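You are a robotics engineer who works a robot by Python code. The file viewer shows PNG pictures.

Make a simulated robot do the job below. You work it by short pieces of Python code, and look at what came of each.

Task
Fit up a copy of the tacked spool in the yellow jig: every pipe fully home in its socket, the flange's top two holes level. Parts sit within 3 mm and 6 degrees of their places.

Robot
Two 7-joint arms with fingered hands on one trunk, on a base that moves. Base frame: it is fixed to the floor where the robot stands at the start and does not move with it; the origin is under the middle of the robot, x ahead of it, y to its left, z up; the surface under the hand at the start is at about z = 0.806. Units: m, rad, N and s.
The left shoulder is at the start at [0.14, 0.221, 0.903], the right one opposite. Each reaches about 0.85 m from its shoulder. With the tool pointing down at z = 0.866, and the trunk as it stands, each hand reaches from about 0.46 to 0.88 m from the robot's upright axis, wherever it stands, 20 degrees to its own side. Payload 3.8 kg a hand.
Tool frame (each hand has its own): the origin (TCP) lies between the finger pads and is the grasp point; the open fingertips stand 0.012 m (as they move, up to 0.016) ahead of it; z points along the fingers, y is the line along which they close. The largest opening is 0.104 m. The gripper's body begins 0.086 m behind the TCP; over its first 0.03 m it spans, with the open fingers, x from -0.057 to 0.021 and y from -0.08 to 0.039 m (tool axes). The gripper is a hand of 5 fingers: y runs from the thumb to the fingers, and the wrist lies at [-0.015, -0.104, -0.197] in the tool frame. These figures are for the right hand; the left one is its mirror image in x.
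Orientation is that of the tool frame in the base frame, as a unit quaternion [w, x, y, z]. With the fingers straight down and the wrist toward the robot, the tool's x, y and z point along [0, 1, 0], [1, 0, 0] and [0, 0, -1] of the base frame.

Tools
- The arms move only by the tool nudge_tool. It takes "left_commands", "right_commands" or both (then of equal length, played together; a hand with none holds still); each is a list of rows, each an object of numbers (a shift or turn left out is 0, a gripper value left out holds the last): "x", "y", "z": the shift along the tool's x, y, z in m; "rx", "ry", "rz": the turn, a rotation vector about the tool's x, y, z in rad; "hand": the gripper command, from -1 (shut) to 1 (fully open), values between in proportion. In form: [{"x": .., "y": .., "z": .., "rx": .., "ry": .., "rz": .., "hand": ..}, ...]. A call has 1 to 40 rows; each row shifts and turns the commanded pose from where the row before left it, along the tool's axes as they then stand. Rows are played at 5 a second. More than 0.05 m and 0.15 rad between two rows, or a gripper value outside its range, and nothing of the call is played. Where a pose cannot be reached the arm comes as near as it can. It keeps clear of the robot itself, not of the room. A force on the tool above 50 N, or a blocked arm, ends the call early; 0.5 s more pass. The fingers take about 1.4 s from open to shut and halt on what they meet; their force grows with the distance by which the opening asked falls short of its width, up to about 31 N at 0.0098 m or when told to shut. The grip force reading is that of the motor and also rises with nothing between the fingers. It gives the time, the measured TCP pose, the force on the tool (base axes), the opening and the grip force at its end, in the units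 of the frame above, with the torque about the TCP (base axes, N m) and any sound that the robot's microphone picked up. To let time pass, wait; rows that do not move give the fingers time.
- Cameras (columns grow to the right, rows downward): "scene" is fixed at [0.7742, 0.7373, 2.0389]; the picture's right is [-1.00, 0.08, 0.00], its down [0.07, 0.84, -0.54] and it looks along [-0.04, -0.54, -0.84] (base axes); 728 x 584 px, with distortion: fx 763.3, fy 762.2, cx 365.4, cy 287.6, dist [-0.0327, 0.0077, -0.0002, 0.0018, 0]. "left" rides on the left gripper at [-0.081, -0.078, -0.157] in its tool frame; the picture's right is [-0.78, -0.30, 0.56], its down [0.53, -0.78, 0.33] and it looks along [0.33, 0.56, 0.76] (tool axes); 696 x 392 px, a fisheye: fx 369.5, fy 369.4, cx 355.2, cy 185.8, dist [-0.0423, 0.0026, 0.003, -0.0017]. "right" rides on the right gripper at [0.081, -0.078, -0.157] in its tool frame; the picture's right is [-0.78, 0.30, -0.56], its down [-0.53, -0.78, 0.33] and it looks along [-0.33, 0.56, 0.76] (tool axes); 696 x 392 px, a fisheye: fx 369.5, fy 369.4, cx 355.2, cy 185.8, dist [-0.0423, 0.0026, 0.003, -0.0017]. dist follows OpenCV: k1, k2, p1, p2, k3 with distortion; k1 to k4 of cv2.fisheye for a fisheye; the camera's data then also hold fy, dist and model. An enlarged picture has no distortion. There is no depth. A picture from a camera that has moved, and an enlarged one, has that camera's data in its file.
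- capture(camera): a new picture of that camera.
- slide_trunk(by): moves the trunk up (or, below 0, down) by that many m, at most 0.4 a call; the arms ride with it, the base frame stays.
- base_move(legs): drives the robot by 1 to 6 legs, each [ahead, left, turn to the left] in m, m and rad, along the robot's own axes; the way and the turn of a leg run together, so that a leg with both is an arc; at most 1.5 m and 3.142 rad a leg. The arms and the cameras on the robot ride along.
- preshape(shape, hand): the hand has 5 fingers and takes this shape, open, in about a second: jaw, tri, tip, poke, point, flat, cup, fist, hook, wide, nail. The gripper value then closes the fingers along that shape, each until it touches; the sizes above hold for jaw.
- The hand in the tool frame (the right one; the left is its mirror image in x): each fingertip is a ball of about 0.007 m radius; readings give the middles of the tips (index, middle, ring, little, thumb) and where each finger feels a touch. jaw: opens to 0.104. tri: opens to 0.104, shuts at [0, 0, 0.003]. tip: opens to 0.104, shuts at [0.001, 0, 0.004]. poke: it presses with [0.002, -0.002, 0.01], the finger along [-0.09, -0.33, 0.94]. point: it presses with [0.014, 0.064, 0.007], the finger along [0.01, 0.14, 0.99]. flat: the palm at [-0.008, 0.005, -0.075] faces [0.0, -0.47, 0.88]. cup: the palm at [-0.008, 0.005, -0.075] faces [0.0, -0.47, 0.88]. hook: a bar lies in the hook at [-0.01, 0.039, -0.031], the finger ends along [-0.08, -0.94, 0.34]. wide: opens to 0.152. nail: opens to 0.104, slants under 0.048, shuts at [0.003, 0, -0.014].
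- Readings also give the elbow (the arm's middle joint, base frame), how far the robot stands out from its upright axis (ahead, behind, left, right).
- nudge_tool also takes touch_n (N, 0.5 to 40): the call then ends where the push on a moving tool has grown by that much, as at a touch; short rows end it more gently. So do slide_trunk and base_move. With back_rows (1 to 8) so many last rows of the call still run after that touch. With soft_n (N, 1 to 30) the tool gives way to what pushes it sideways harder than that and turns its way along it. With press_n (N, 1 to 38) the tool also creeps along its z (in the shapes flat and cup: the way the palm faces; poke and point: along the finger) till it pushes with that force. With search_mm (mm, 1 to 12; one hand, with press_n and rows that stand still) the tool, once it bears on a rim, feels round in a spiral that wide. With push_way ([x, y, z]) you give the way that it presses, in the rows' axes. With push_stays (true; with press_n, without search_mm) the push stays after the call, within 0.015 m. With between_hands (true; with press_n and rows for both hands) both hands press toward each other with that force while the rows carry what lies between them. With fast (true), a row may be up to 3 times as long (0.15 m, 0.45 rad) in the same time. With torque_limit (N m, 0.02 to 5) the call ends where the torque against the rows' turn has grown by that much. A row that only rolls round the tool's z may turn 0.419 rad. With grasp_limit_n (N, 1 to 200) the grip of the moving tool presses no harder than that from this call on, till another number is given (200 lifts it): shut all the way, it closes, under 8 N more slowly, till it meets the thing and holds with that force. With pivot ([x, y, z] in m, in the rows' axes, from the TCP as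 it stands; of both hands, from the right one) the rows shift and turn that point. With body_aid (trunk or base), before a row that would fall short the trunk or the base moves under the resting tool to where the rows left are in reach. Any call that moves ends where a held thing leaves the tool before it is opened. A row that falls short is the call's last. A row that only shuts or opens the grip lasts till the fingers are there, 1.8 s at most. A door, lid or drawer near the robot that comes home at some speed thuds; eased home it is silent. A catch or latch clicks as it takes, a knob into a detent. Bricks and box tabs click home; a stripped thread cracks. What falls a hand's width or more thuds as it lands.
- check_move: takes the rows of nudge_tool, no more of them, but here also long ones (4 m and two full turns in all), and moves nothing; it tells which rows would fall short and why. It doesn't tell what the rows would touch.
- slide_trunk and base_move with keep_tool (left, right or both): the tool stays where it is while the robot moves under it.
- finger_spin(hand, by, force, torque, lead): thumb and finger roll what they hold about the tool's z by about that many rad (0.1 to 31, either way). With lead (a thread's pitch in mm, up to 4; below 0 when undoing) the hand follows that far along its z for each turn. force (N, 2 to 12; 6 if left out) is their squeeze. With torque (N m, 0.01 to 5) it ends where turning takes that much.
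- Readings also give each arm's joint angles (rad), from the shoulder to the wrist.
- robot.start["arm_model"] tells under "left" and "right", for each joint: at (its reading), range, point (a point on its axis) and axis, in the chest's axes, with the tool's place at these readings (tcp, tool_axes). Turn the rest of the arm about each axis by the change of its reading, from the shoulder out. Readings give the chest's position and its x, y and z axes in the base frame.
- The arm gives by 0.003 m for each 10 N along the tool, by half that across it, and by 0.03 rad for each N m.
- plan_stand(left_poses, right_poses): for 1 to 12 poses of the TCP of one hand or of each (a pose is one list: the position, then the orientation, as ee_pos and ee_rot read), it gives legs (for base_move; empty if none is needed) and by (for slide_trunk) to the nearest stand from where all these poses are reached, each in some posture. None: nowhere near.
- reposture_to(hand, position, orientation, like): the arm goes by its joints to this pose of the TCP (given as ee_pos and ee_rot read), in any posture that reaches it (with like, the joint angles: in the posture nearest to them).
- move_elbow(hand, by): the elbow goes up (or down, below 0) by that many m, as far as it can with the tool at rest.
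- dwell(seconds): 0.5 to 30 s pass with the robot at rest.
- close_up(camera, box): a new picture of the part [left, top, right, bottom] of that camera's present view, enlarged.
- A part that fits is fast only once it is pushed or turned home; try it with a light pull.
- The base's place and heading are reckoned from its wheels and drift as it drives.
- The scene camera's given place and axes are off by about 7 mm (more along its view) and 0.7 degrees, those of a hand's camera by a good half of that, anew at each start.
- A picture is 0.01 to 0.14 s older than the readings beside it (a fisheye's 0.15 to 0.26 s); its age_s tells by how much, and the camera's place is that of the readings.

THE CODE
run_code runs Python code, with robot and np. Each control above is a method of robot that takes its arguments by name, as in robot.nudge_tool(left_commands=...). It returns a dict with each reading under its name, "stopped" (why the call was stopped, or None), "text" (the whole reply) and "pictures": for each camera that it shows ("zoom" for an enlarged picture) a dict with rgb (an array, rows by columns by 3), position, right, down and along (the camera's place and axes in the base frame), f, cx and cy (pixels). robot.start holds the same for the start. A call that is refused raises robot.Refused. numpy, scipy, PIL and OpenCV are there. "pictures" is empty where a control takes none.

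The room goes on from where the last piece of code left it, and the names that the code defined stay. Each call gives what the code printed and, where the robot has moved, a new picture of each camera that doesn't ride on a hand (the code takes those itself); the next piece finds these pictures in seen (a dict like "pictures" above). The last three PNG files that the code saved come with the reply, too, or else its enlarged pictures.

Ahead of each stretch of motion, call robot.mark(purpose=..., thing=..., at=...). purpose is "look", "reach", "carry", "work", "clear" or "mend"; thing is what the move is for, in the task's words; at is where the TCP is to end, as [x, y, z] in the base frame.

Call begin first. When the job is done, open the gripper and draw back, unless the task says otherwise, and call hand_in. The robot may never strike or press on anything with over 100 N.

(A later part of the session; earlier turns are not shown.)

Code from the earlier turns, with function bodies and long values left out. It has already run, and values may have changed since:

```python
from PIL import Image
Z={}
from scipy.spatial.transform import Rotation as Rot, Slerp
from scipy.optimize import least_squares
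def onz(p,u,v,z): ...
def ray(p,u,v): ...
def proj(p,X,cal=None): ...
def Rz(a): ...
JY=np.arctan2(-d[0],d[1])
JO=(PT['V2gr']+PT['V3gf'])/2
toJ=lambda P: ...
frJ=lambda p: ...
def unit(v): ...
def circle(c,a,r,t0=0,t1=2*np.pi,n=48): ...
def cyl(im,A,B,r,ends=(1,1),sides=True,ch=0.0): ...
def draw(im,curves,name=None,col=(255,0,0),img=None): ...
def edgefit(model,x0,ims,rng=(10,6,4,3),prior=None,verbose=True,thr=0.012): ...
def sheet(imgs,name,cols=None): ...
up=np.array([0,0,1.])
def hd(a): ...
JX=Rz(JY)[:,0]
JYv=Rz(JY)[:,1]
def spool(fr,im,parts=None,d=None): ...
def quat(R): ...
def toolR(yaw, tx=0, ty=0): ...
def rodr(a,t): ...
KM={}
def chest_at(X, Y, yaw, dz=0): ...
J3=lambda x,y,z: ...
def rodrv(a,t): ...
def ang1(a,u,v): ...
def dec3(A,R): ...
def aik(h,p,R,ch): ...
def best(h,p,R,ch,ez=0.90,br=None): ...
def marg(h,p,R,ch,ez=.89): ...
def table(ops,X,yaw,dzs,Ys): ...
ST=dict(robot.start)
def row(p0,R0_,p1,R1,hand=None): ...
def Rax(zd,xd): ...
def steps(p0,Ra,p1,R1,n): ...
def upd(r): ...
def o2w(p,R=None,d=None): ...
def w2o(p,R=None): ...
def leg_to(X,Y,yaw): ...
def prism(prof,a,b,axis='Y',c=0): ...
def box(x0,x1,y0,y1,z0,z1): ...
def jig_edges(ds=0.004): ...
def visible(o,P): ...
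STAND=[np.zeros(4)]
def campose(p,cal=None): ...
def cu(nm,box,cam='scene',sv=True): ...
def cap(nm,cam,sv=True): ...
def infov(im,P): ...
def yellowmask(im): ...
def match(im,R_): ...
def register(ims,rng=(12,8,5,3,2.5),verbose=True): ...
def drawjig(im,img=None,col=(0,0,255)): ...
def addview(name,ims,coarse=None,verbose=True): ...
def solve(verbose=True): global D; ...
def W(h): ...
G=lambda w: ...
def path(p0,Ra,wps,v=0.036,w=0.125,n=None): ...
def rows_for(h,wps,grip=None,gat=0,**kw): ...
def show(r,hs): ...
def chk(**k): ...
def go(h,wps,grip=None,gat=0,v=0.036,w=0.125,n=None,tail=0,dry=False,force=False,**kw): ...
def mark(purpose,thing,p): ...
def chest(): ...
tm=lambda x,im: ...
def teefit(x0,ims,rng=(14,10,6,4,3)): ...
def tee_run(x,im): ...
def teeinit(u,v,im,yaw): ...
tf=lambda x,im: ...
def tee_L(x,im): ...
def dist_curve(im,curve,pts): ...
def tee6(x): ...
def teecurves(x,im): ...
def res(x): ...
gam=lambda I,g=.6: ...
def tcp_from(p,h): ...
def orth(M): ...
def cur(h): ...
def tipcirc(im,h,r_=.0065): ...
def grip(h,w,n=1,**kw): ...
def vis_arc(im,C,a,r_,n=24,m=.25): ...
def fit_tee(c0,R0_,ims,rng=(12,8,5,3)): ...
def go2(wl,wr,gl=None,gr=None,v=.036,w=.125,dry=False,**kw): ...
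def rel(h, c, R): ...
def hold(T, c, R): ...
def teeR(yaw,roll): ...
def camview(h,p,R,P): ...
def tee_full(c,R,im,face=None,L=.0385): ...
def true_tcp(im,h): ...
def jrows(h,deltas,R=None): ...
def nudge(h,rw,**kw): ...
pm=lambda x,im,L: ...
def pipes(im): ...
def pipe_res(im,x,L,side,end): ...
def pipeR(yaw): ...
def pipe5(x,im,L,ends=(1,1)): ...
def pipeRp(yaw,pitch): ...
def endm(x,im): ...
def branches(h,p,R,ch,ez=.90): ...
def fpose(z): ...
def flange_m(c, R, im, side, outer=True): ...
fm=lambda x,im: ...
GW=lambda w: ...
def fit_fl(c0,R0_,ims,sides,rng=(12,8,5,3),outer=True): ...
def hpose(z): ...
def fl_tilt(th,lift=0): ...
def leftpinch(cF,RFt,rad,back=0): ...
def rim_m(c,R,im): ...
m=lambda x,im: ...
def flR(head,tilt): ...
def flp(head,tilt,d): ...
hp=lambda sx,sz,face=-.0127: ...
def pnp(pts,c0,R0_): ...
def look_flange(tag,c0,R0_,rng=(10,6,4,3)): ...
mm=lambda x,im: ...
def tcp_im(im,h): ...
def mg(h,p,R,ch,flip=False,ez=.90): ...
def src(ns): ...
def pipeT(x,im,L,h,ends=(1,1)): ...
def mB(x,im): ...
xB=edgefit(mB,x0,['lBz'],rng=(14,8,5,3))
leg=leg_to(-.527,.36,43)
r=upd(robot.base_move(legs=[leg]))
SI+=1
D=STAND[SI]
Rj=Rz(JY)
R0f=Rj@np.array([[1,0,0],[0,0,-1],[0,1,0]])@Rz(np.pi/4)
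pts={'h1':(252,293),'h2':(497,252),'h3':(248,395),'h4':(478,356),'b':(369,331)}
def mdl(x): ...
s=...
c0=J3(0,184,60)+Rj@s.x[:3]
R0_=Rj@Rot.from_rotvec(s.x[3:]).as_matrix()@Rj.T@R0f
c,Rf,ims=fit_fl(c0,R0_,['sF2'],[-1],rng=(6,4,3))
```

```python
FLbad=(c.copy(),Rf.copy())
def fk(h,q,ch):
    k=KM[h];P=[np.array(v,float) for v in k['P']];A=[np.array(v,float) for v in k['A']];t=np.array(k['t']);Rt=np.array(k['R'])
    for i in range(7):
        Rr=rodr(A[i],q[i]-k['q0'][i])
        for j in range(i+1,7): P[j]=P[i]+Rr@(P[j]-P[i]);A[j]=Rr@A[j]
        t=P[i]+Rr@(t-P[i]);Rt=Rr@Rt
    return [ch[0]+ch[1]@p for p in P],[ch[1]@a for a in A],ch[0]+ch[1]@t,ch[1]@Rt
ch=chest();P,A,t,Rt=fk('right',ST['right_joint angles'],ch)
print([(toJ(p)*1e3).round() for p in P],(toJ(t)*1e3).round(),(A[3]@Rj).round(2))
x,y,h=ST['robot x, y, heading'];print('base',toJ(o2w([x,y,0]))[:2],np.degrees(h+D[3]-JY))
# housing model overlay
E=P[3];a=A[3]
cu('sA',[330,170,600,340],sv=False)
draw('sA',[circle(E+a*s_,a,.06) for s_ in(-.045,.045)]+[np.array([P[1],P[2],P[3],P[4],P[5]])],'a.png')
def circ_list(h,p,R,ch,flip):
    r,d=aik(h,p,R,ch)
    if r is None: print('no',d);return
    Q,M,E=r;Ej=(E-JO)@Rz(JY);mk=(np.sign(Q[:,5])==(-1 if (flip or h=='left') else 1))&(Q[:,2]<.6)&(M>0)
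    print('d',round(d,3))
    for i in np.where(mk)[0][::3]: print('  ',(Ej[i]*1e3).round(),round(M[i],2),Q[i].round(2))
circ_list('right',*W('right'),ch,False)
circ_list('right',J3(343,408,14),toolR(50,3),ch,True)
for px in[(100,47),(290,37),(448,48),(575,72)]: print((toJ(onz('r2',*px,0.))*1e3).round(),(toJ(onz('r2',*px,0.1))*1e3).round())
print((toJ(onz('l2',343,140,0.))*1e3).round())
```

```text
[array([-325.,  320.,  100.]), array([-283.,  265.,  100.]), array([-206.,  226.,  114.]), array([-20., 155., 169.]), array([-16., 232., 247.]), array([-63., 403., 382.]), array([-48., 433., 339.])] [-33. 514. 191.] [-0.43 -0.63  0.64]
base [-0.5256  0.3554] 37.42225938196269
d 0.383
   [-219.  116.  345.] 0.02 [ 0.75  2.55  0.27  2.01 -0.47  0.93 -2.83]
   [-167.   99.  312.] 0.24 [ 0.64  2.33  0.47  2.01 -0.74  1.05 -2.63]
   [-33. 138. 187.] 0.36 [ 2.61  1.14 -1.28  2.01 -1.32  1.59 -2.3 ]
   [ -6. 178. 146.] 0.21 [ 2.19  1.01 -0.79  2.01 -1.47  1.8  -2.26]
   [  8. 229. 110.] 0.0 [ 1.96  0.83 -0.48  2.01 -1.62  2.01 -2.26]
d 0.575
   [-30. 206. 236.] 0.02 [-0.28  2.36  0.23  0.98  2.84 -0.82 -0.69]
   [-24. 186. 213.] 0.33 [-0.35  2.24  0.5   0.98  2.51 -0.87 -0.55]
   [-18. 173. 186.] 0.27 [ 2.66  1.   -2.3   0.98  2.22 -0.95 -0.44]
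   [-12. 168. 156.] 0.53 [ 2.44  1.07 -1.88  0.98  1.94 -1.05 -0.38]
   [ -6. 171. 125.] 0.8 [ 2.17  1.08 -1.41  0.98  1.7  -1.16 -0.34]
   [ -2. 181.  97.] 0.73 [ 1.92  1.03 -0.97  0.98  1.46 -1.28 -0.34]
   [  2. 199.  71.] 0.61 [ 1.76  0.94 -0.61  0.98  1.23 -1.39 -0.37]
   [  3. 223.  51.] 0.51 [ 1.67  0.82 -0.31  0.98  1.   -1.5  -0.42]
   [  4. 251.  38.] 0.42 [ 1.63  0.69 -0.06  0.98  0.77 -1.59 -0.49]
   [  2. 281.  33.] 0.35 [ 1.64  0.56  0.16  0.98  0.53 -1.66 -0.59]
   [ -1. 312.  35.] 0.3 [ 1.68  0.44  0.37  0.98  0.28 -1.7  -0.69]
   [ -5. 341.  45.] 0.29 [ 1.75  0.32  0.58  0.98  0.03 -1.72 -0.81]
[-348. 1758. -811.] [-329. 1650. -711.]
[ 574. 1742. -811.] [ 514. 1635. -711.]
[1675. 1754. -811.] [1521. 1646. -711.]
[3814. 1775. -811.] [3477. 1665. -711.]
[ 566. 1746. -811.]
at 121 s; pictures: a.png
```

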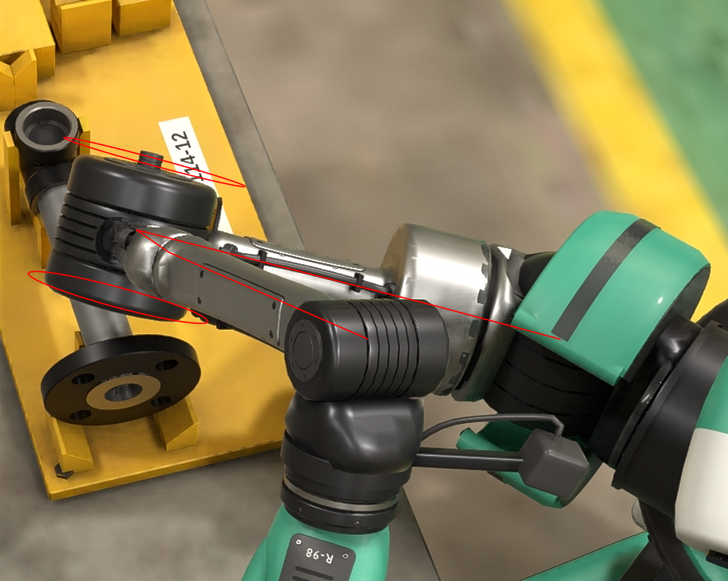

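```python
def body(h,q,ch):
    P,A,t,Rt=fk(h,q,ch);P=[toJ(p) for p in P];a=A[3]@Rj;S=[]
    def seg(p,q_,r,n=6):
        for s in np.linspace(0,1,n): S.append([*(p+(q_-p)*s),r])
    seg(P[1],P[2],.068,3);seg(P[2],P[2]+(P[3]-P[2])*.3,.052,3);seg(P[2],P[3],.036,7);S.append([*P[3],.066]);seg(P[3],P[4],.036,4);seg(P[4],P[5],.034,7);S.append([*P[5],.055]);S.append([*P[6],.055])
    cp=toJ(t+Rt@np.array([.081 if h=='right' else -.081,-.078,-.157]));S.append([*cp,.028])
    return np.array(S)
def obst(stack=False):
    o=[np.c_[.054*np.cos(th),np.full(24,y),.06+.054*np.sin(th)] for y in(.184,.2,.21) for th in[np.linspace(0,np.pi,24)]]
    o.append(np.array([[x,y,.078] for x in(0,) for y in np.arange(-.19,.19,.015)]));o.append(np.array([[x,-.165,.083] for x in np.arange(-.14,0,.015)]))
    o.append(np.array([[x,y,z] for x in(-.03,.03) for y in(-.02,.02) for z in(.06,.098)]))
    if stack: o.append(np.array([[x,y,z] for x,y in((-.02,0),(.02,0),(0,.02),(0,-.02)) for z in np.arange(.1,.24,.01)]))
    o.append(np.array([[.372,0,z] for z in np.arange(.06,.24,.01)]));o.append(o[0]+[.372,0,0]);o.append(o[1]+[.372,0,0])
    o.append(np.array([[.1125,.003,.063],[-.068,-.279,.045],[-.116,.574,.03],[.136,.466,.035],[.1,.45,.035],[.175,.48,.035]]))
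    return np.vstack(o)
OB=obst()
def clear(h,q,ch):
    S=body(h,q,ch);d=np.linalg.norm(S[:,None,:3]-OB[None],axis=2)-S[:,3:4];i,j=np.unravel_index(d.argmin(),d.shape)
    tb=np.where(S[:,0]>-.176-S[:,3]*.5,S[:,2]-S[:,3]+.0,1).min()
    return round(d.min()*1e3),int(i),(OB[j]*1e3).round().tolist(),round(tb*1e3)
def best(h,p,R,ch,flip=False):
    r,d=aik(h,p,R,ch)
    if r is None: return None
    Q,M,E=r;k=KM[h];mk=(np.sign(Q[:,5])==(-1 if (flip or h=='left') else 1))&(Q[:,2]<-.3)
    i=np.where(mk,M,-9).argmax();return Q[i],M[i],toJ(E[i]),d
print(clear('right',ST['right_joint angles'],chest()))
for st in [(-.525,.48,37),(-.525,.52,37),(-.525,.55,37),(-.525,.52,43),(-.525,.55,43),(-.525,.58,43),(-.525,.55,50),(-.525,.58,50)]:
    ch=chest_at(*st);o=[]
    for p_,R_ in((J3(343,408,14),toolR(50,2)),(J3(335,405,70),toolR(50,5))):
        b=best('right',p_,R_,ch,True)
        o.append(None if b is None else (round(b[3],3),round(b[1],2),(b[2]*1e3).round().tolist(),clear('right',b[0],ch)))
    print(st,*o)
```

```text
(-2, 13, [-11.0, 184.0, 113.0], 46)
(-0.525, 0.48, 37) (np.float64(0.577), np.float64(0.71), [-23.0, 242.0, 111.0], (-34, 13, [-25.0, 210.0, 108.0], 26)) (np.float64(0.577), np.float64(0.63), [-26.0, 240.0, 123.0], (-32, 13, [-18.0, 210.0, 111.0], 29))
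(-0.525, 0.52, 37) (np.float64(0.583), np.float64(0.68), [-31.0, 270.0, 118.0], (-4, 13, [-25.0, 210.0, 108.0], 29)) (np.float64(0.584), np.float64(0.58), [-30.0, 272.0, 123.0], (-2, 13, [-25.0, 210.0, 108.0], 28))
(-0.525, 0.55, 37) (np.float64(0.59), np.float64(0.66), [-33.0, 297.0, 118.0], (22, 13, [-25.0, 210.0, 108.0], 28)) (np.float64(0.591), np.float64(0.55), [-33.0, 299.0, 125.0], (25, 13, [-25.0, 210.0, 108.0], 29))
(-0.525, 0.52, 43) (np.float64(0.581), np.float64(0.65), [-30.0, 285.0, 109.0], (9, 13, [-31.0, 210.0, 104.0], 25)) (np.float64(0.583), np.float64(0.53), [-28.0, 289.0, 115.0], (13, 13, [-25.0, 210.0, 108.0], 25))
(-0.525, 0.55, 43) (np.float64(0.589), np.float64(0.61), [-32.0, 313.0, 111.0], (37, 13, [-31.0, 210.0, 104.0], 25)) (np.float64(0.591), np.float64(0.5), [-30.0, 317.0, 119.0], (42, 13, [-25.0, 210.0, 108.0], 26))
(-0.525, 0.58, 43) (np.float64(0.599), np.float64(0.58), [-31.0, 344.0, 114.0], (68, 13, [-25.0, 210.0, 108.0], 26)) (np.float64(0.601), np.float64(0.47), [-30.0, 348.0, 126.0], (73, 13, [-25.0, 210.0, 108.0], 28))
(-0.525, 0.55, 50) (np.float64(0.594), np.float64(0.7), [-39.0, 334.0, 144.0], (64, 13, [-25.0, 210.0, 108.0], 38)) (np.float64(0.597), np.float64(0.6), [-48.0, 334.0, 172.0], (75, 13, [-18.0, 210.0, 111.0], 47))
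(-0.525, 0.58, 50) (np.float64(0.605), np.float64(0.62), [-36.0, 369.0, 150.0], (77, 2, [-116.0, 574.0, 30.0], 41)) (np.float64(0.608), np.float64(0.41), [-44.0, 373.0, 182.0], (82, 1, [-116.0, 574.0, 30.0], 51))
at 121 s; pictures: none, as the robot has not moved
```

```python
ch2=chest_at(-.525,.565,43);ch3=chest_at(-.53,.02,-3)
for nm,p_,R_,ch_ in(('pick',J3(343,408,14),toolR(50,2),ch2),('hover',J3(330,405,90),toolR(50,8),ch2),('place',J3(-5,-176,64),toolR(129,0),ch3),('placeH',J3(-5,-176,125),toolR(125,0),ch3)):
    r,d=aik('right',p_,R_,ch_);Q,M,E=r;Ej=(E-JO)@Rz(JY)
    print(nm,round(d,3))
    for sg in(1,-1):
        mk=(np.sign(Q[:,5])==sg)&(Q[:,2]<.3)&(M>0)&(Q[:,0]>1)
        for i in np.where(mk)[0][::2]: print('  ',sg,(Ej[i]*1e3).round(),round(M[i],2),Q[i].round(2),clear('right',Q[i],ch_))
```

```text
pick 0.594
   1 [-34. 326. 120.] 0.28 [ 2.69  1.46 -1.86  0.8  -1.28  1.38  2.35] (51, 13, [-25.0, 210.0, 108.0], 29)
   1 [-29. 331. 105.] 0.56 [ 2.03  1.46 -1.05  0.8  -1.44  1.44  2.36] (55, 13, [-31.0, 210.0, 104.0], 23)
   1 [-24. 338.  91.] 0.5 [ 1.67  1.4  -0.53  0.8  -1.61  1.51  2.36] (63, 13, [-31.0, 210.0, 104.0], 18)
   1 [-18. 347.  79.] 0.44 [ 1.53  1.34 -0.24  0.8  -1.77  1.57  2.35] (74, 13, [-37.0, 210.0, 99.0], 13)
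   1 [-12. 359.  69.] 0.37 [ 1.49  1.27 -0.04  0.8  -1.93  1.63  2.34] (83, 13, [100.0, 450.0, 35.0], 3)
   1 [ -6. 372.  62.] 0.32 [ 1.5   1.19  0.11  0.8  -2.1   1.69  2.31] (69, 13, [100.0, 450.0, 35.0], -4)
   1 [ -0. 386.  57.] 0.26 [ 1.53  1.12  0.24  0.8  -2.26  1.74  2.27] (55, 13, [100.0, 450.0, 35.0], -9)
   -1 [-34. 326. 120.] 0.28 [ 2.69  1.46 -1.86  0.8   1.86 -1.38 -0.8 ] (51, 13, [-25.0, 210.0, 108.0], 29)
   -1 [-29. 331. 105.] 0.56 [ 2.03  1.46 -1.05  0.8   1.7  -1.44 -0.78] (55, 13, [-31.0, 210.0, 104.0], 23)
   -1 [-24. 338.  91.] 0.5 [ 1.67  1.4  -0.53  0.8   1.54 -1.51 -0.78] (63, 13, [-31.0, 210.0, 104.0], 18)
   -1 [-18. 347.  79.] 0.44 [ 1.53  1.34 -0.24  0.8   1.37 -1.57 -0.79] (74, 13, [-37.0, 210.0, 99.0], 13)
   -1 [-12. 359.  69.] 0.37 [ 1.49  1.27 -0.04  0.8   1.21 -1.63 -0.8 ] (83, 13, [100.0, 450.0, 35.0], 3)
   -1 [ -6. 372.  62.] 0.32 [ 1.5   1.19  0.11  0.8   1.05 -1.69 -0.83] (69, 13, [100.0, 450.0, 35.0], -4)
   -1 [ -0. 386.  57.] 0.26 [ 1.53  1.12  0.24  0.8   0.88 -1.74 -0.87] (55, 13, [100.0, 450.0, 35.0], -9)
hover 0.592
   1 [-39. 321. 131.] 0.08 [ 2.89  1.46 -1.82  0.82 -1.36  1.49  2.39] (48, 13, [-25.0, 210.0, 108.0], 30)
   1 [-32. 328. 118.] 0.46 [ 2.24  1.45 -1.01  0.82 -1.53  1.55  2.4 ] (53, 13, [-25.0, 210.0, 108.0], 25)
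   1 [-25. 338. 106.] 0.39 [ 1.89  1.4  -0.51  0.82 -1.69  1.62  2.4 ] (62, 13, [-25.0, 210.0, 108.0], 21)
   1 [-17. 349.  97.] 0.33 [ 1.76  1.33 -0.23  0.82 -1.85  1.68  2.39] (74, 13, [-25.0, 210.0, 108.0], 17)
   1 [ -9. 363.  90.] 0.27 [ 1.73  1.26 -0.03  0.82 -2.02  1.74  2.36] (82, 2, [-116.0, 574.0, 30.0], 15)
   1 [ -2. 377.  86.] 0.21 [ 1.73  1.18  0.12  0.82 -2.18  1.8   2.33] (69, 13, [100.0, 450.0, 35.0], 13)
   1 [  4. 392.  84.] 0.16 [ 1.77  1.11  0.24  0.82 -2.36  1.85  2.28] (56, 13, [100.0, 450.0, 35.0], 12)
   -1 [-39. 321. 131.] 0.08 [ 2.89  1.46 -1.82  0.82  1.78 -1.49 -0.75] (48, 13, [-25.0, 210.0, 108.0], 30)
   -1 [-32. 328. 118.] 0.46 [ 2.24  1.45 -1.01  0.82  1.62 -1.55 -0.74] (53, 13, [-25.0, 210.0, 108.0], 25)
   -1 [-25. 338. 106.] 0.39 [ 1.89  1.4  -0.51  0.82  1.45 -1.62 -0.74] (62, 13, [-25.0, 210.0, 108.0], 21)
   -1 [-17. 349.  97.] 0.33 [ 1.76  1.33 -0.23  0.82  1.29 -1.68 -0.76] (74, 13, [-25.0, 210.0, 108.0], 17)
   -1 [ -9. 363.  90.] 0.27 [ 1.73  1.26 -0.03  0.82  1.13 -1.74 -0.78] (82, 2, [-116.0, 574.0, 30.0], 15)
   -1 [ -2. 377.  86.] 0.21 [ 1.73  1.18  0.12  0.82  0.96 -1.8  -0.81] (69, 13, [100.0, 450.0, 35.0], 13)
   -1 [  4. 392.  84.] 0.16 [ 1.77  1.11  0.24  0.82  0.79 -1.85 -0.86] (56, 13, [100.0, 450.0, 35.0], 12)
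place 0.502
   1 [-232. -374.  268.] 0.04 [ 2.93  0.63 -2.38  1.46 -0.25  1.64  1.35] (97, 26, [0.0, -190.0, 78.0], 162)
   1 [-224. -390.  242.] 0.16 [ 2.81  0.71 -2.18  1.46 -0.38  1.67  1.45] (97, 26, [0.0, -190.0, 78.0], 162)
   1 [-214. -402.  214.] 0.29 [ 2.66  0.77 -1.96  1.46 -0.5   1.72  1.55] (97, 26, [0.0, -190.0, 78.0], 162)
   1 [-204. -409.  184.] 0.23 [ 2.5   0.8  -1.71  1.46 -0.62  1.78  1.65] (97, 26, [0.0, -190.0, 78.0], 118)
   1 [-193. -410.  154.] 0.16 [ 2.32  0.8  -1.46  1.46 -0.74  1.85  1.74] (97, 26, [0.0, -190.0, 78.0], 88)
   1 [-182. -405.  124.] 0.08 [ 2.15  0.77 -1.22  1.46 -0.85  1.92  1.82] (97, 26, [0.0, -190.0, 78.0], 58)
   -1 [-228. -383.  256.] 0.04 [ 2.87  0.67 -2.28  1.46  2.83 -1.65 -1.74] (97, 26, [0.0, -190.0, 78.0], 162)
   -1 [-219. -397.  228.] 0.16 [ 2.74  0.74 -2.07  1.46  2.7  -1.69 -1.64] (97, 26, [0.0, -190.0, 78.0], 162)
   -1 [-209. -406.  199.] 0.26 [ 2.58  0.79 -1.84  1.46  2.58 -1.75 -1.54] (97, 26, [0.0, -190.0, 78.0], 162)
   -1 [-199. -410.  169.] 0.2 [ 2.41  0.8  -1.59  1.46  2.46 -1.81 -1.45] (97, 26, [0.0, -190.0, 78.0], 103)
   -1 [-188. -408.  139.] 0.12 [ 2.24  0.79 -1.34  1.46  2.35 -1.88 -1.36] (97, 26, [0.0, -190.0, 78.0], 73)
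   -1 [-177. -401.  110.] 0.04 [ 2.08  0.75 -1.1   1.46  2.24 -1.97 -1.29] (97, 26, [0.0, -190.0, 78.0], 44)
placeH 0.522
   1 [-235. -374.  271.] 0.03 [ 2.93  0.64 -2.24  1.35 -0.26  1.75  1.5 ] (154, 26, [0.0, -190.0, 78.0], 223)
   1 [-224. -387.  247.] 0.16 [ 2.81  0.7  -2.04  1.35 -0.38  1.78  1.6 ] (154, 26, [0.0, -190.0, 78.0], 222)
   1 [-212. -395.  221.] 0.18 [ 2.67  0.74 -1.81  1.35 -0.5   1.82  1.7 ] (154, 26, [0.0, -190.0, 78.0], 199)
   1 [-199. -398.  195.] 0.13 [ 2.51  0.75 -1.57  1.35 -0.62  1.88  1.79] (154, 26, [0.0, -190.0, 78.0], 129)
   1 [-186. -397.  168.] 0.07 [ 2.36  0.74 -1.34  1.35 -0.73  1.94  1.88] (141, 13, [-68.0, -279.0, 45.0], 102)
   -1 [-230. -381.  259.] 0.04 [ 2.88  0.67 -2.14  1.35  2.82 -1.76 -1.59] (154, 26, [0.0, -190.0, 78.0], 223)
   -1 [-218. -392.  234.] 0.16 [ 2.74  0.72 -1.93  1.35  2.7  -1.8  -1.49] (154, 26, [0.0, -190.0, 78.0], 211)
   -1 [-206. -397.  208.] 0.16 [ 2.59  0.75 -1.69  1.35  2.58 -1.85 -1.4 ] (154, 26, [0.0, -190.0, 78.0], 142)
   -1 [-193. -398.  182.] 0.1 [ 2.43  0.75 -1.45  1.35  2.47 -1.91 -1.31] (154, 13, [-68.0, -279.0, 45.0], 116)
   -1 [-179. -394.  156.] 0.03 [ 2.28  0.72 -1.22  1.35  2.36 -1.98 -1.23] (128, 13, [-68.0, -279.0, 45.0], 90)
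at 121 s; pictures: none, as the robot has not moved
```

```python
p,R=W('right');ch=chest()
for dz in(.05,.1,.13):
    b=best('right',p+up*dz,R,ch);print(dz,b[0].round(2),round(b[1],2),(b[2]*1e3).round(),clear('right',b[0],ch))
R1=toolR(49,18)
b=best('right',p+up*.11,R1,ch);print(b[0].round(2),round(b[1],2),(b[2]*1e3).round(),clear('right',b[0],ch))
b=best('right',p+up*.11-JYv*.04,R,ch);print(b[0].round(2),round(b[1],2),(b[2]*1e3).round(),clear('right',b[0],ch))
```

```text
0.05 [ 2.59  1.02 -1.15  1.85 -1.32  1.73 -2.31] 0.28 [-26. 167. 204.] (28, 13, [-11.0, 184.0, 113.0], 56)
0.1 [ 2.73  0.91 -1.21  1.67 -1.28  1.79 -2.36] 0.22 [-35. 184. 236.] (59, 13, [-11.0, 184.0, 113.0], 66)
0.13 [ 2.8   0.85 -1.24  1.54 -1.27  1.83 -2.4 ] 0.16 [-44. 195. 255.] (80, 13, [-11.0, 200.0, 113.0], 72)
[ 2.62  0.96 -1.    1.92 -1.58  1.75 -2.35] 0.25 [-29. 177. 217.] (40, 13, [-11.0, 184.0, 113.0], 60)
[ 2.76  0.99 -1.17  1.68 -1.25  1.86 -2.4 ] 0.15 [-40. 163. 230.] (56, 13, [-11.0, 184.0, 113.0], 64)
at 121 s; pictures: none, as the robot has not moved
```

```python
p,R=W('right');tg=p+up*.09-JYv*.02-JX*.005
mark('mend','clear of the flange',tg)
go('right',[(tg,R)],v=.025)
print(clear('right',ST['right_joint angles'],chest()))
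cu('sF3',[335,250,415,325],sv=False);draw('sF3',flange_m(*FLbad,'sF3',-1),'a.png');
```

```text
t 122.9 stopped None
right J [-36.5 493.3 280. ] y [0.651 0.759 0.001] z [-0.133  0.115 -0.984] F [ 0.3 -0.5  0. ] M [ 0.02 -0.   -0.03] open 0.0665 gf 0.2
   q [2.559, 0.93, -0.963, 1.74, -1.342, 1.899, -2.323] elbow [-21. 186. 210.] 
   tips [[6.1, 39.4, 4.1], [-10.8, 39.1, 3.9], [-27.9, 39.5, -0.4], [-42.7, 42.9, -12.2], [-0.6, -39.5, 3.1]]
  > left_touch: [[-0.0051, 0.0179, 0.0026], [0.0096, 0.0179, 0.0044], [0.0272, 0.0148, 0.0008], -, [-0.0011, -0.0161, 0.0034]]
  > right joints allow a turn about the tool's z of: [0.524, -0.698]
  > stops so far: 1
   err [ 0.3 -1.4  1.2] rot [-0.06 -0.25 -0.05]
(33, 13, [-11.0, 184.0, 113.0], 58)
at 123 s; pictures: scene, a.png
```

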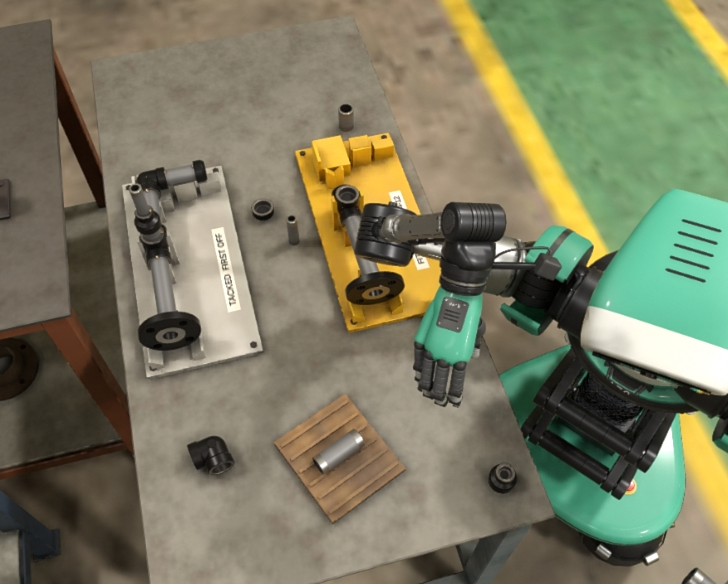

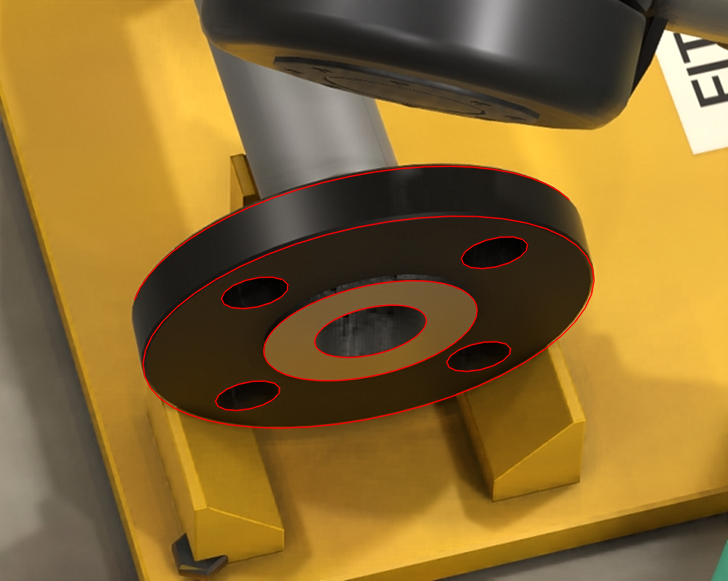

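```python
cu('sb',[440,330,728,584],sv=False)
x,y,h=ST['robot x, y, heading'];b=o2w([x,y,0]);b[2]=0
I=draw('sb',[circle(b+up*z,up,r_) for z,r_ in((.22,.3),(.22,.35))])
I=draw('sb',[np.array([frJ([-.17,Y,z-.811]) for Y in np.linspace(.2,.7,10)]) for z in(0,.15,.8)],img=I,col=(0,0,255))
Image.fromarray(gam(I,.8)).save('a.png')
cap('l3','left');cap('r3','right');
```

```text
at 123 s; pictures: a.png, l3.png, r3.png
```

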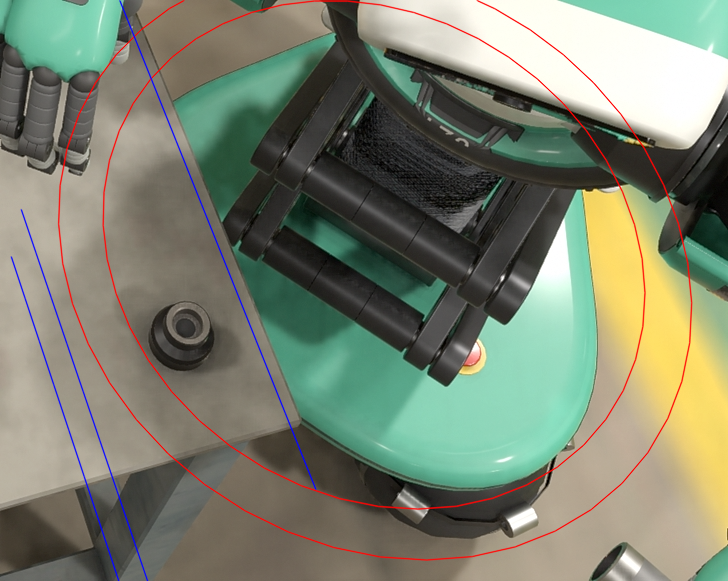

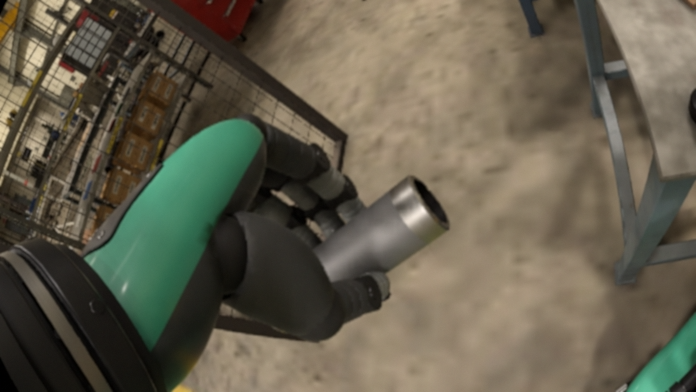

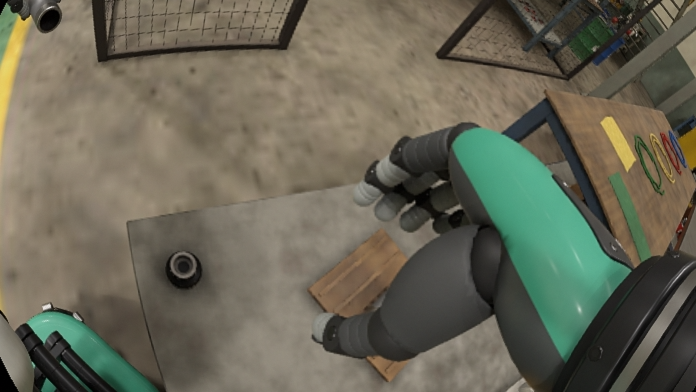

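```python
cu('l3z',[560,120,696,320],'left',sv=False);Image.fromarray(gam(Z['l3z']['rgb'],.7)).save('a.png')
for px in[(613,277),(632,286),(640,268)]: print((toJ(onz('l3',*px,0.))*1e3).round())
print((toJ(onz('l3',660,177,.8))*1e3).round())
print(robot.start['stands out'] if 'stands out' in robot.start else '')
```

```text
[-143.  647. -811.]
[-179.  585. -811.]
[-129.  555. -811.]
[-173.  647.  -11.]
[0.602, 0.316, 0.527, 0.488]
at 123 s; pictures: a.png
```

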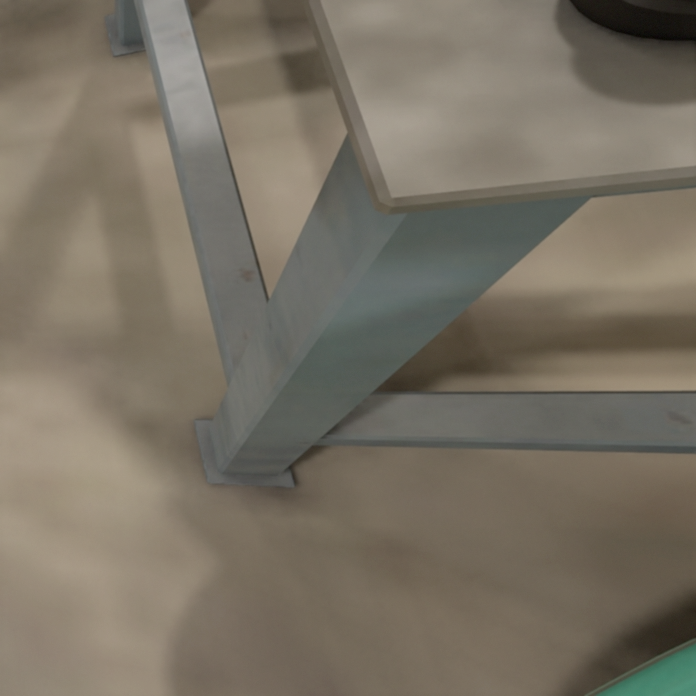

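```python
leg=leg_to(-.526,.56,42);print(leg)
mark('reach','elbow',J3(343,408,14))
r=upd(robot.base_move(legs=[leg]))
show(r,['left','right']);print(r['robot x, y, heading'],r['stands out'])
x,y,h=ST['robot x, y, heading'];print('base',toJ(o2w([x,y,0]))[:2],np.degrees(h+D[3]-JY))
print(clear('right',ST['right_joint angles'],chest()))
```

```text
[0.13046769583846066, 0.15766091281372346, 0.07989664608703118]
t 125.3 stopped None
left J [-312.7 1074.9  188.4] y [0.855 0.516 0.058] z [ 0.049  0.032 -0.998] F [ 0.1  0.4 -2.4] M [-0.04 -0.01  0.  ] open 0.0244 gf 30.8
   q [2.595, 1.215, -1.253, 2.019, 1.695, -1.672, 0.663] elbow [-673. 1085.  177.] 
   tips [[-4.2, 20.3, 4.1], [11.1, 20.5, 3.9], [27.4, 19.8, 0.0], [43.1, 18.4, -11.9], [-0.4, -19.4, 2.2]]
right J [-49.8 739.8 279.5] y [0.584 0.812 0.002] z [-0.144  0.105 -0.984] F [-0.  -0.2 -0.5] M [ 0.04 -0.01  0.02] open 0.0665 gf 0.1
   q [2.559, 0.93, -0.963, 1.744, -1.344, 1.897, -2.321] elbow [ -8. 437. 212.] 
   tips [[6.1, 39.4, 4.1], [-10.8, 39.1, 3.9], [-27.9, 39.5, -0.4], [-42.7, 42.9, -12.2], [-0.6, -39.5, 3.1]]
  > left_touch: [[-0.0049, 0.0175, 0.0037], [0.011, 0.0166, 0.0035], [0.0275, 0.0154, 0.0011], -, [0.0001, -0.0157, 0.0031]]
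  > stops so far: 1
[0.1013, 0.2508, 0.932] [0.56, 0.363, 0.556, 0.519]
base [-0.5251  0.5664] 42.235104861061615
(92, 2, [-116.0, 574.0, 30.0], 56)
at 125 s; pictures: scene
```

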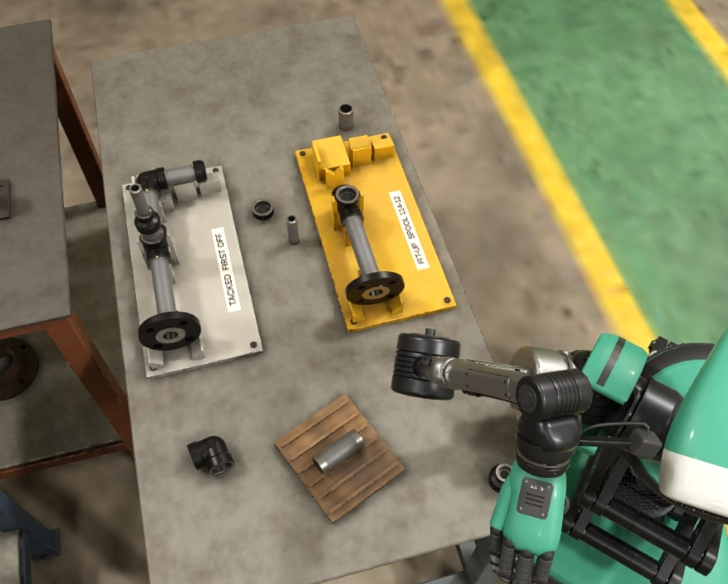

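```python
ch=chest();q0=np.array(ST['right_joint angles'])
def sols(h,p,R,ch,sg):
    r,d=aik(h,p,R,ch);Q,M,E=r;mk=(np.sign(Q[:,5])==sg)&(Q[:,2]<-.3)&(Q[:,0]>1);i=np.where(mk,M,-9).argmax();return Q[i],M[i],d
for tg,Rg in((J3(300,420,130),toolR(50,12)),(J3(290,425,160),toolR(48,15)),(J3(320,410,100),toolR(50,8))):
  for sg in(-1,1):
    q1,m,d=sols('right',tg,Rg,ch,sg);Ps=[];cl=[]
    for t_ in np.linspace(0,1,15):
        q=q0+(q1-q0)*t_;Ps.append(toJ(fk('right',q,ch)[2]));cl.append(clear('right',q,ch)[0])
    Ps=np.array(Ps);a=unit(Ps[-1]-Ps[0]);dev=np.linalg.norm(np.cross(Ps-Ps[0],a),axis=1).max()
    print(sg,q1.round(2),round(m,2),round(d,3),'dev',round(dev,3),'zmin',Ps[:,2].min().round(3),'clear',min(cl));print((Ps[::2]*1e3).round().tolist())
```

```text
-1 [ 1.77  1.52 -0.52  1.05  1.66 -1.53 -0.59] 0.47 0.567 dev 0.394 zmin 0.13 clear 26
[[-50.0, 740.0, 280.0], [-99.0, 776.0, 365.0], [-56.0, 739.0, 510.0], [103.0, 639.0, 601.0], [298.0, 523.0, 553.0], [415.0, 442.0, 391.0], [405.0, 417.0, 219.0], [300.0, 420.0, 130.0]]
1 [ 1.77  1.52 -0.52  1.05 -1.49  1.53  2.55] 0.45 0.567 dev 0.143 zmin 0.13 clear 26
[[-50.0, 740.0, 280.0], [5.0, 751.0, 295.0], [89.0, 741.0, 302.0], [182.0, 698.0, 286.0], [255.0, 627.0, 245.0], [293.0, 548.0, 194.0], [301.0, 477.0, 152.0], [300.0, 420.0, 130.0]]
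-1 [ 1.88  1.55 -0.6   1.12  1.66 -1.52 -0.51] 0.49 0.557 dev 0.389 zmin 0.16 clear 22
[[-50.0, 740.0, 280.0], [-102.0, 775.0, 365.0], [-68.0, 736.0, 511.0], [81.0, 638.0, 608.0], [271.0, 524.0, 572.0], [393.0, 446.0, 421.0], [390.0, 423.0, 254.0], [290.0, 425.0, 160.0]]
1 [ 1.88  1.55 -0.6   1.12 -1.48  1.52  2.63] 0.37 0.557 dev 0.137 zmin 0.16 clear 22
[[-50.0, 740.0, 280.0], [2.0, 750.0, 297.0], [84.0, 739.0, 309.0], [173.0, 695.0, 297.0], [244.0, 625.0, 262.0], [281.0, 547.0, 216.0], [290.0, 479.0, 178.0], [290.0, 425.0, 160.0]]
-1 [ 2.41  1.47 -1.28  0.9   1.69 -1.51 -0.69] 0.5 0.584 dev 0.417 zmin 0.1 clear 39
[[-50.0, 740.0, 280.0], [-97.0, 782.0, 363.0], [-57.0, 759.0, 509.0], [100.0, 670.0, 610.0], [301.0, 547.0, 572.0], [428.0, 448.0, 404.0], [423.0, 409.0, 211.0], [320.0, 410.0, 100.0]]
1 [ 2.41  1.47 -1.28  0.9  -1.45  1.51  2.46] 0.5 0.584 dev 0.159 zmin 0.1 clear 39
[[-50.0, 740.0, 280.0], [7.0, 753.0, 298.0], [92.0, 744.0, 308.0], [188.0, 702.0, 296.0], [265.0, 630.0, 257.0], [308.0, 547.0, 202.0], [320.0, 472.0, 146.0], [320.0, 410.0, 100.0]]
at 125 s; pictures: none, as the robot has not moved
```

```python
mark('reach','elbow',J3(343,408,14))
r=upd(robot.preshape(shape='tip',hand='right'))
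tg,Rg=J3(320,410,100),toolR(50,8)
po,Ro=w2o(tg,Rg)
r=upd(robot.reposture_to(hand='right',position=[float(v) for v in po],orientation=quat(Ro),like=[2.41,1.47,-1.28,0.9,-1.45,1.51,2.46]))
show(r,['right']);print(clear('right',ST['right_joint angles'],chest()))
cap('r4','right');
```

```text
t 131.5 stopped None
right J [319.8 411.  100.6] y [0.636 0.76  0.136] z [ 0.087  0.105 -0.991] F [-0.  -0.2 -0.5] M [-0.03  0.01  0.02] open 0.098 gf 0.1
   q [2.173, 1.466, -1.018, 0.904, -1.485, 1.522, 2.457] elbow [-42. 311. 124.] 
   tips [[1.0, 57.4, 1.8], [-9.1, -3.3, -47.2], [-24.4, -7.0, -55.1], [-36.6, -7.6, -60.8], [-0.1, -60.3, 1.1]]
  > left_touch: [[-0.0053, 0.0181, 0.0028], [0.0113, 0.0172, 0.0042], [0.0277, 0.0158, 0.0007], -, [0.0, -0.0156, 0.0035]]
  > stops so far: 1
(37, 13, [-31.0, 210.0, 104.0], 36)
at 132 s; pictures: scene, r4.png
```

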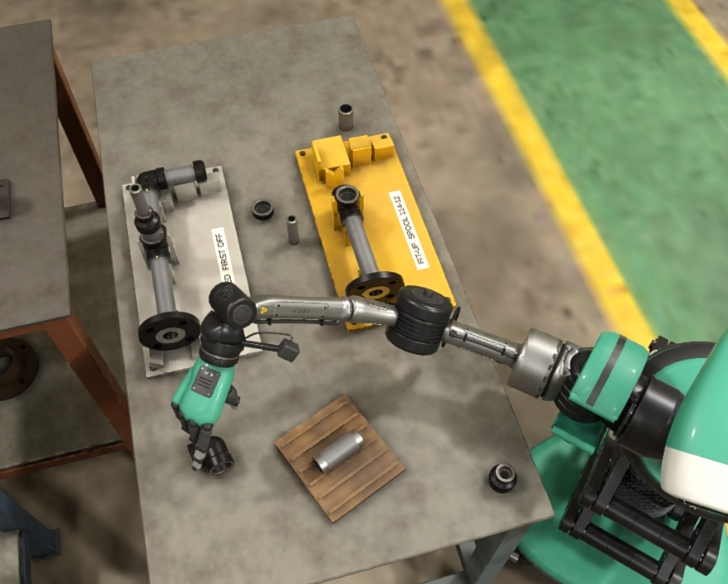

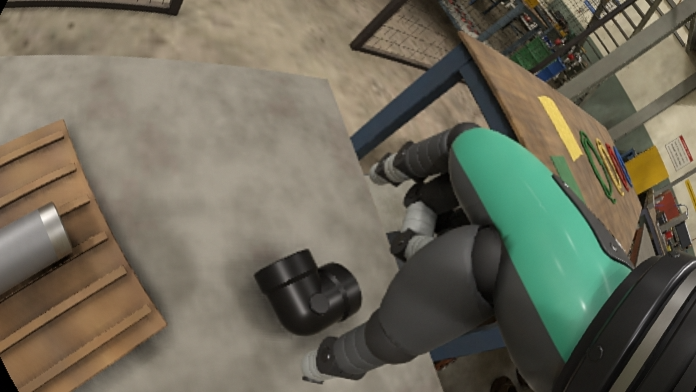

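```python
cu('rE',[235,225,385,365],'right',sv=False)
def elb2(x,im,boss=True):
    c=frJ(x[:3]);o,_=campose(Z[im]);out=[];Re=Rz(JY+x[3])
    if len(x)>7: Re=Re@Rot.from_rotvec([x[7],x[8],0]).as_matrix()
    for k in(0,1):
        a=Re[:,k];F=c+a*x[4]
        cy=cyl(im,F-a*.0145,F,x[5],ends=(0,1),ch=.001)
        out+=cy
        out.append(vis_arc(im,F-a*.015,a,x[5]))
        if (o-F)@a>0.02: out.append(circle(F,a,.0172))
    if boss: out.append(circle(c+Re[:,2]*x[6],Re[:,2],.0078))
    return out
x0=np.array([.338,.403,.011,np.radians(11.4),.0385,.023,.0215])
Image.fromarray(gam(draw('rE',elb2(x0,'rE')))).save('a.png')
```

```text
at 134 s; pictures: a.png
```

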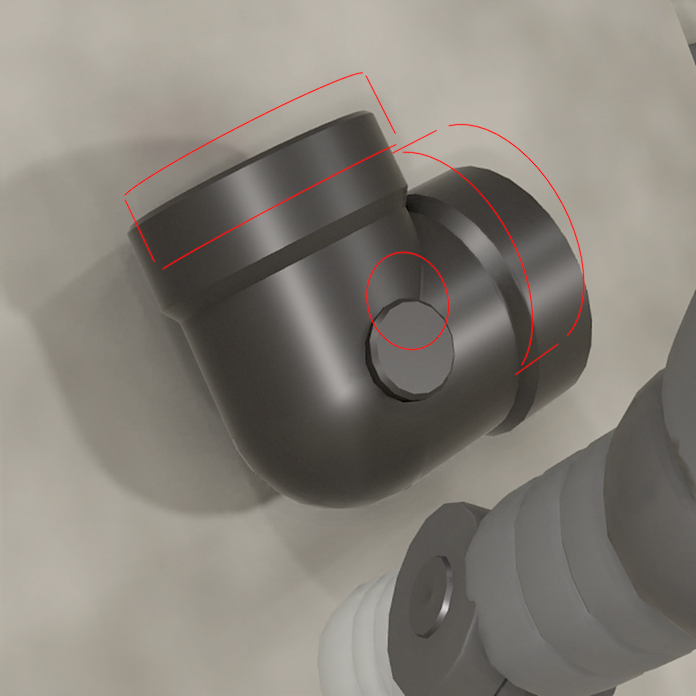

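```python
b=toJ(onz('rE',412,350,JO[2]+.011+.0215));print(b*1e3)
x1=x0.copy();x1[:2]=b[:2]
def elb3(x,im):
    o=elb2(x,im);c=frJ(x[:3]);oc,_=campose(Z[im]);Re=Rz(JY+x[3])
    if len(x)>7: Re=Re@Rot.from_rotvec([x[7],x[8],0]).as_matrix()
    v=oc-c;d=np.linalg.norm(v);rb=.0205;C=circle(c+v/d*rb*rb/d,v/d,rb*np.sqrt(1-(rb/d)**2),n=90);L=(C-c)@Re;k=(L[:,0]<0)&(L[:,1]<0)
    if not hasattr(elb3,'k') or elb3.key!=im: elb3.k=k;elb3.key=im
    kk=np.where(elb3.k)[0]
    if len(kk)>3 and (np.diff(kk)==1).all(): o.append(C[kk])
    return o
xe=edgefit(elb3,x1,['rE'],rng=(14,8,5,3),prior=lambda x:[(x[4]-.0385)/.0002,(x[5]-.023)/.0001,(x[2]-.0115)/.001]);print((xe*1e3).round(1),np.degrees(xe[3]))
xe2=edgefit(elb3,xe,['rE'],rng=(5,3),prior=lambda x:[(x[4]-.0385)/.0005,(x[5]-.023)/.0002]);print((xe2*1e3).round(1),np.degrees(xe2[3]))
Image.fromarray(gam(draw('rE',elb3(xe,'rE')))).save('a.png')
```

```text
[335.9194 395.3351  32.5   ]
  edgefit n 223 med 0.23 inl 0.9
[335.4 395.7  12.3 173.7  38.5  22.8  21. ] 9.951150171438384
  edgefit n 222 med 0.21 inl 0.9
[335.2 395.7  12.7 173.5  38.4  22.8  21. ] 9.941537581004074
at 134 s; pictures: a.png
```

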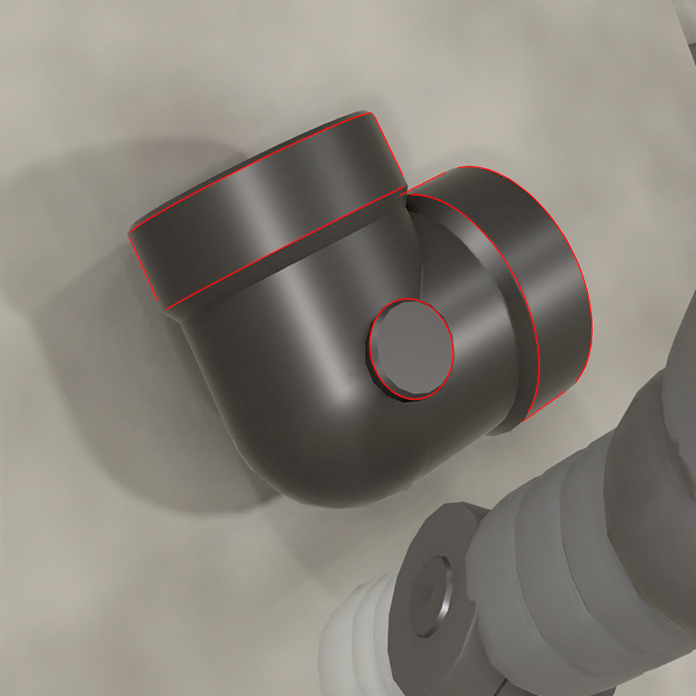

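```python
xe3=edgefit(elb3,np.r_[xe,1e-4,1e-4],['rE'],rng=(6,4,3),prior=lambda x:[(x[4]-.0385)/.0003,(x[5]-.0229)/.0001,(x[2]-.0115)/.001]);print((xe3*1e3).round(1),np.degrees(xe3[[3,7,8]]))
c=frJ(xe3[:3]);oc,_=campose(Z['rE'])
for px in[(262,478),(300,502),(340,508),(380,500),(225,410),(200,360),(440,468),(470,448)]:
    o,d=ray('rE',*px);d=unit(d);w=c-o;P=o+d*(w@d);print(px,round(np.linalg.norm(P-c)*1e3,1),((P-c)@Rz(JY+xe3[3])*1e3).round(1))
Image.fromarray(gam(draw('rE',elb3(xe3,'rE')))).save('a.png')
u=proj('s0',c);cu('sE2',[u[0]-40,u[1]-40,u[0]+40,u[1]+40]);
```

```text
edgefit n 223 med 0.24 inl 0.91
[335.4 395.7  12.3 173.6  38.5  22.8  21.1   1.6  -1.2] [ 9.9461  0.0936 -0.0705]
(262, 478) 20.7 [-17.4  -8.   -8. ]
(300, 502) 20.9 [-14.3 -14.2  -5.6]
(340, 508) 20.8 [ -9.9 -18.2  -2.6]
(380, 500) 20.7 [ -4.6 -20.2   0.8]
(225, 410) 20.5 [-17.8   4.4  -9.3]
(200, 360) 24.5 [-18.1  13.5  -9.5]
(440, 468) 22.0 [  4.6 -20.5   6.6]
(470, 448) 24.3 [  9.4 -20.1   9.9]
at 136 s; pictures: a.png, sE2.png
```

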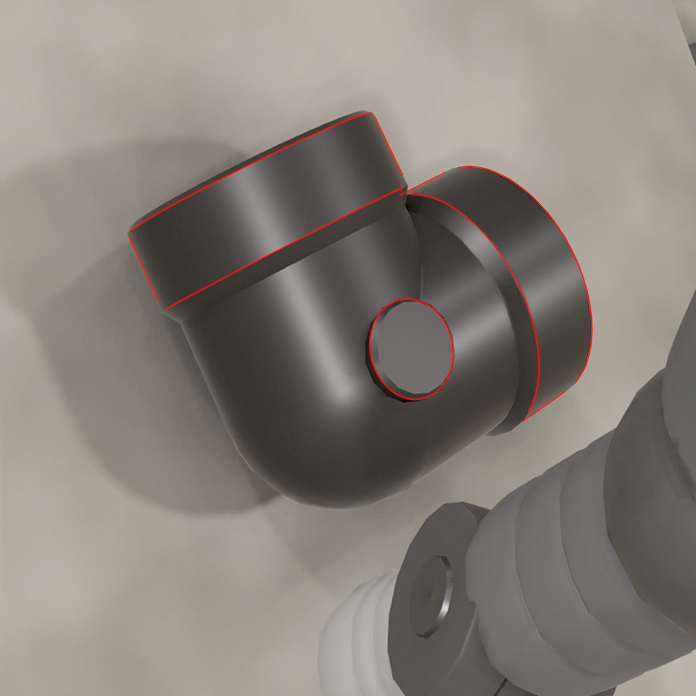

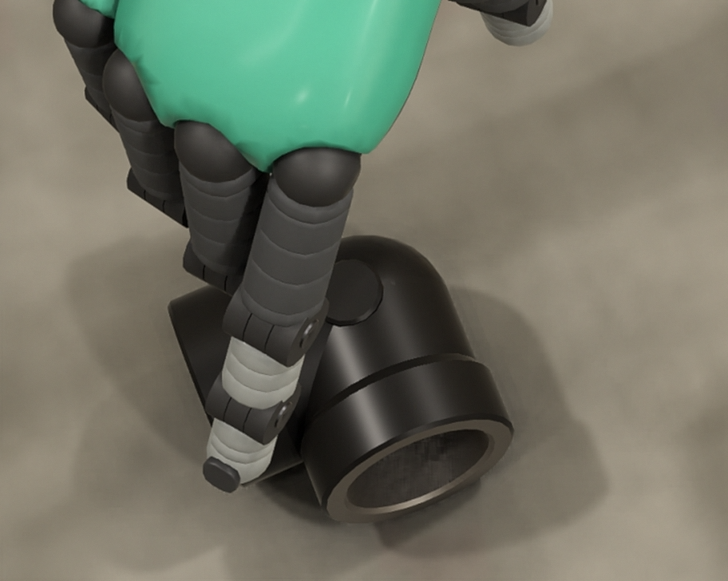

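```python
XE=xe.copy();Ec=frJ(XE[:3]);ye=np.degrees(XE[3]);yg=ye+45-6
Rg=toolR(yg,1);tg=Ec+(.0072+.0015)*hd(JY+np.radians(yg))+(.0043-.0007)*hd(JY+np.radians(yg+90))+up*.0048
print(toJ(tg)*1e3)
mark('reach','elbow',tg)
go('right',[(tg+up*.04,toolR(yg,2)),(tg,Rg)],grip=.069,v=.018,tail=2)
print(clear('right',ST['right_joint angles'],chest()))
cap('r5','right',False);u=proj('r5',Ec+.008*hd(JY+np.radians(55)));cu('rE2',[u[0]-130,u[1]-130,u[0]+130,u[1]+130],'right',sv=False)
u=proj('s0',Ec);cu('sE3',[u[0]-35,u[1]-35,u[0]+45,u[1]+35],sv=False)
sheet([gam(draw('rE2',elb2(XE,'rE2')+tipcirc('rE2','right'))),gam(Z['sE3']['rgb'])],'a.png')
```

```text
[338.3966 404.5914  17.1374]
t 138.6 stopped None
right J [337.8 403.5  16.9] y [0.657 0.753 0.025] z [ 0.02   0.016 -1.   ] F [ 0.1 -0.7  0.2] M [ 0.02 -0.05 -0.02] open 0.0688 gf 0.1
   q [2.068, 1.454, -1.091, 0.841, -1.452, 1.44, 2.403] elbow [-35. 320. 105.] 
   tips [[0.1, 40.8, 3.9], [-9.1, -3.3, -47.2], [-24.4, -7.0, -55.1], [-36.6, -7.6, -60.8], [-0.5, -41.7, 3.1]]
  > left_mean force: [0.36, 0.03, -2.28]
  > left_touch: [[-0.0056, 0.0175, 0.0033], [0.0116, 0.0167, 0.0041], [0.0277, 0.0155, 0.0009], -, [-0.0005, -0.0161, 0.0033]]
  > right_mean force: [0.23, 0.38, -0.56]
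  > right joints allow a turn about the tool's z of: [0.349, -0.175]
  > stops so far: 1
   err [-0.6 -1.1 -0.2] rot [ 0.18 -0.47 -0.07]
(45, 13, [-31.0, 210.0, 104.0], 23)
at 139 s; pictures: scene, a.png
```

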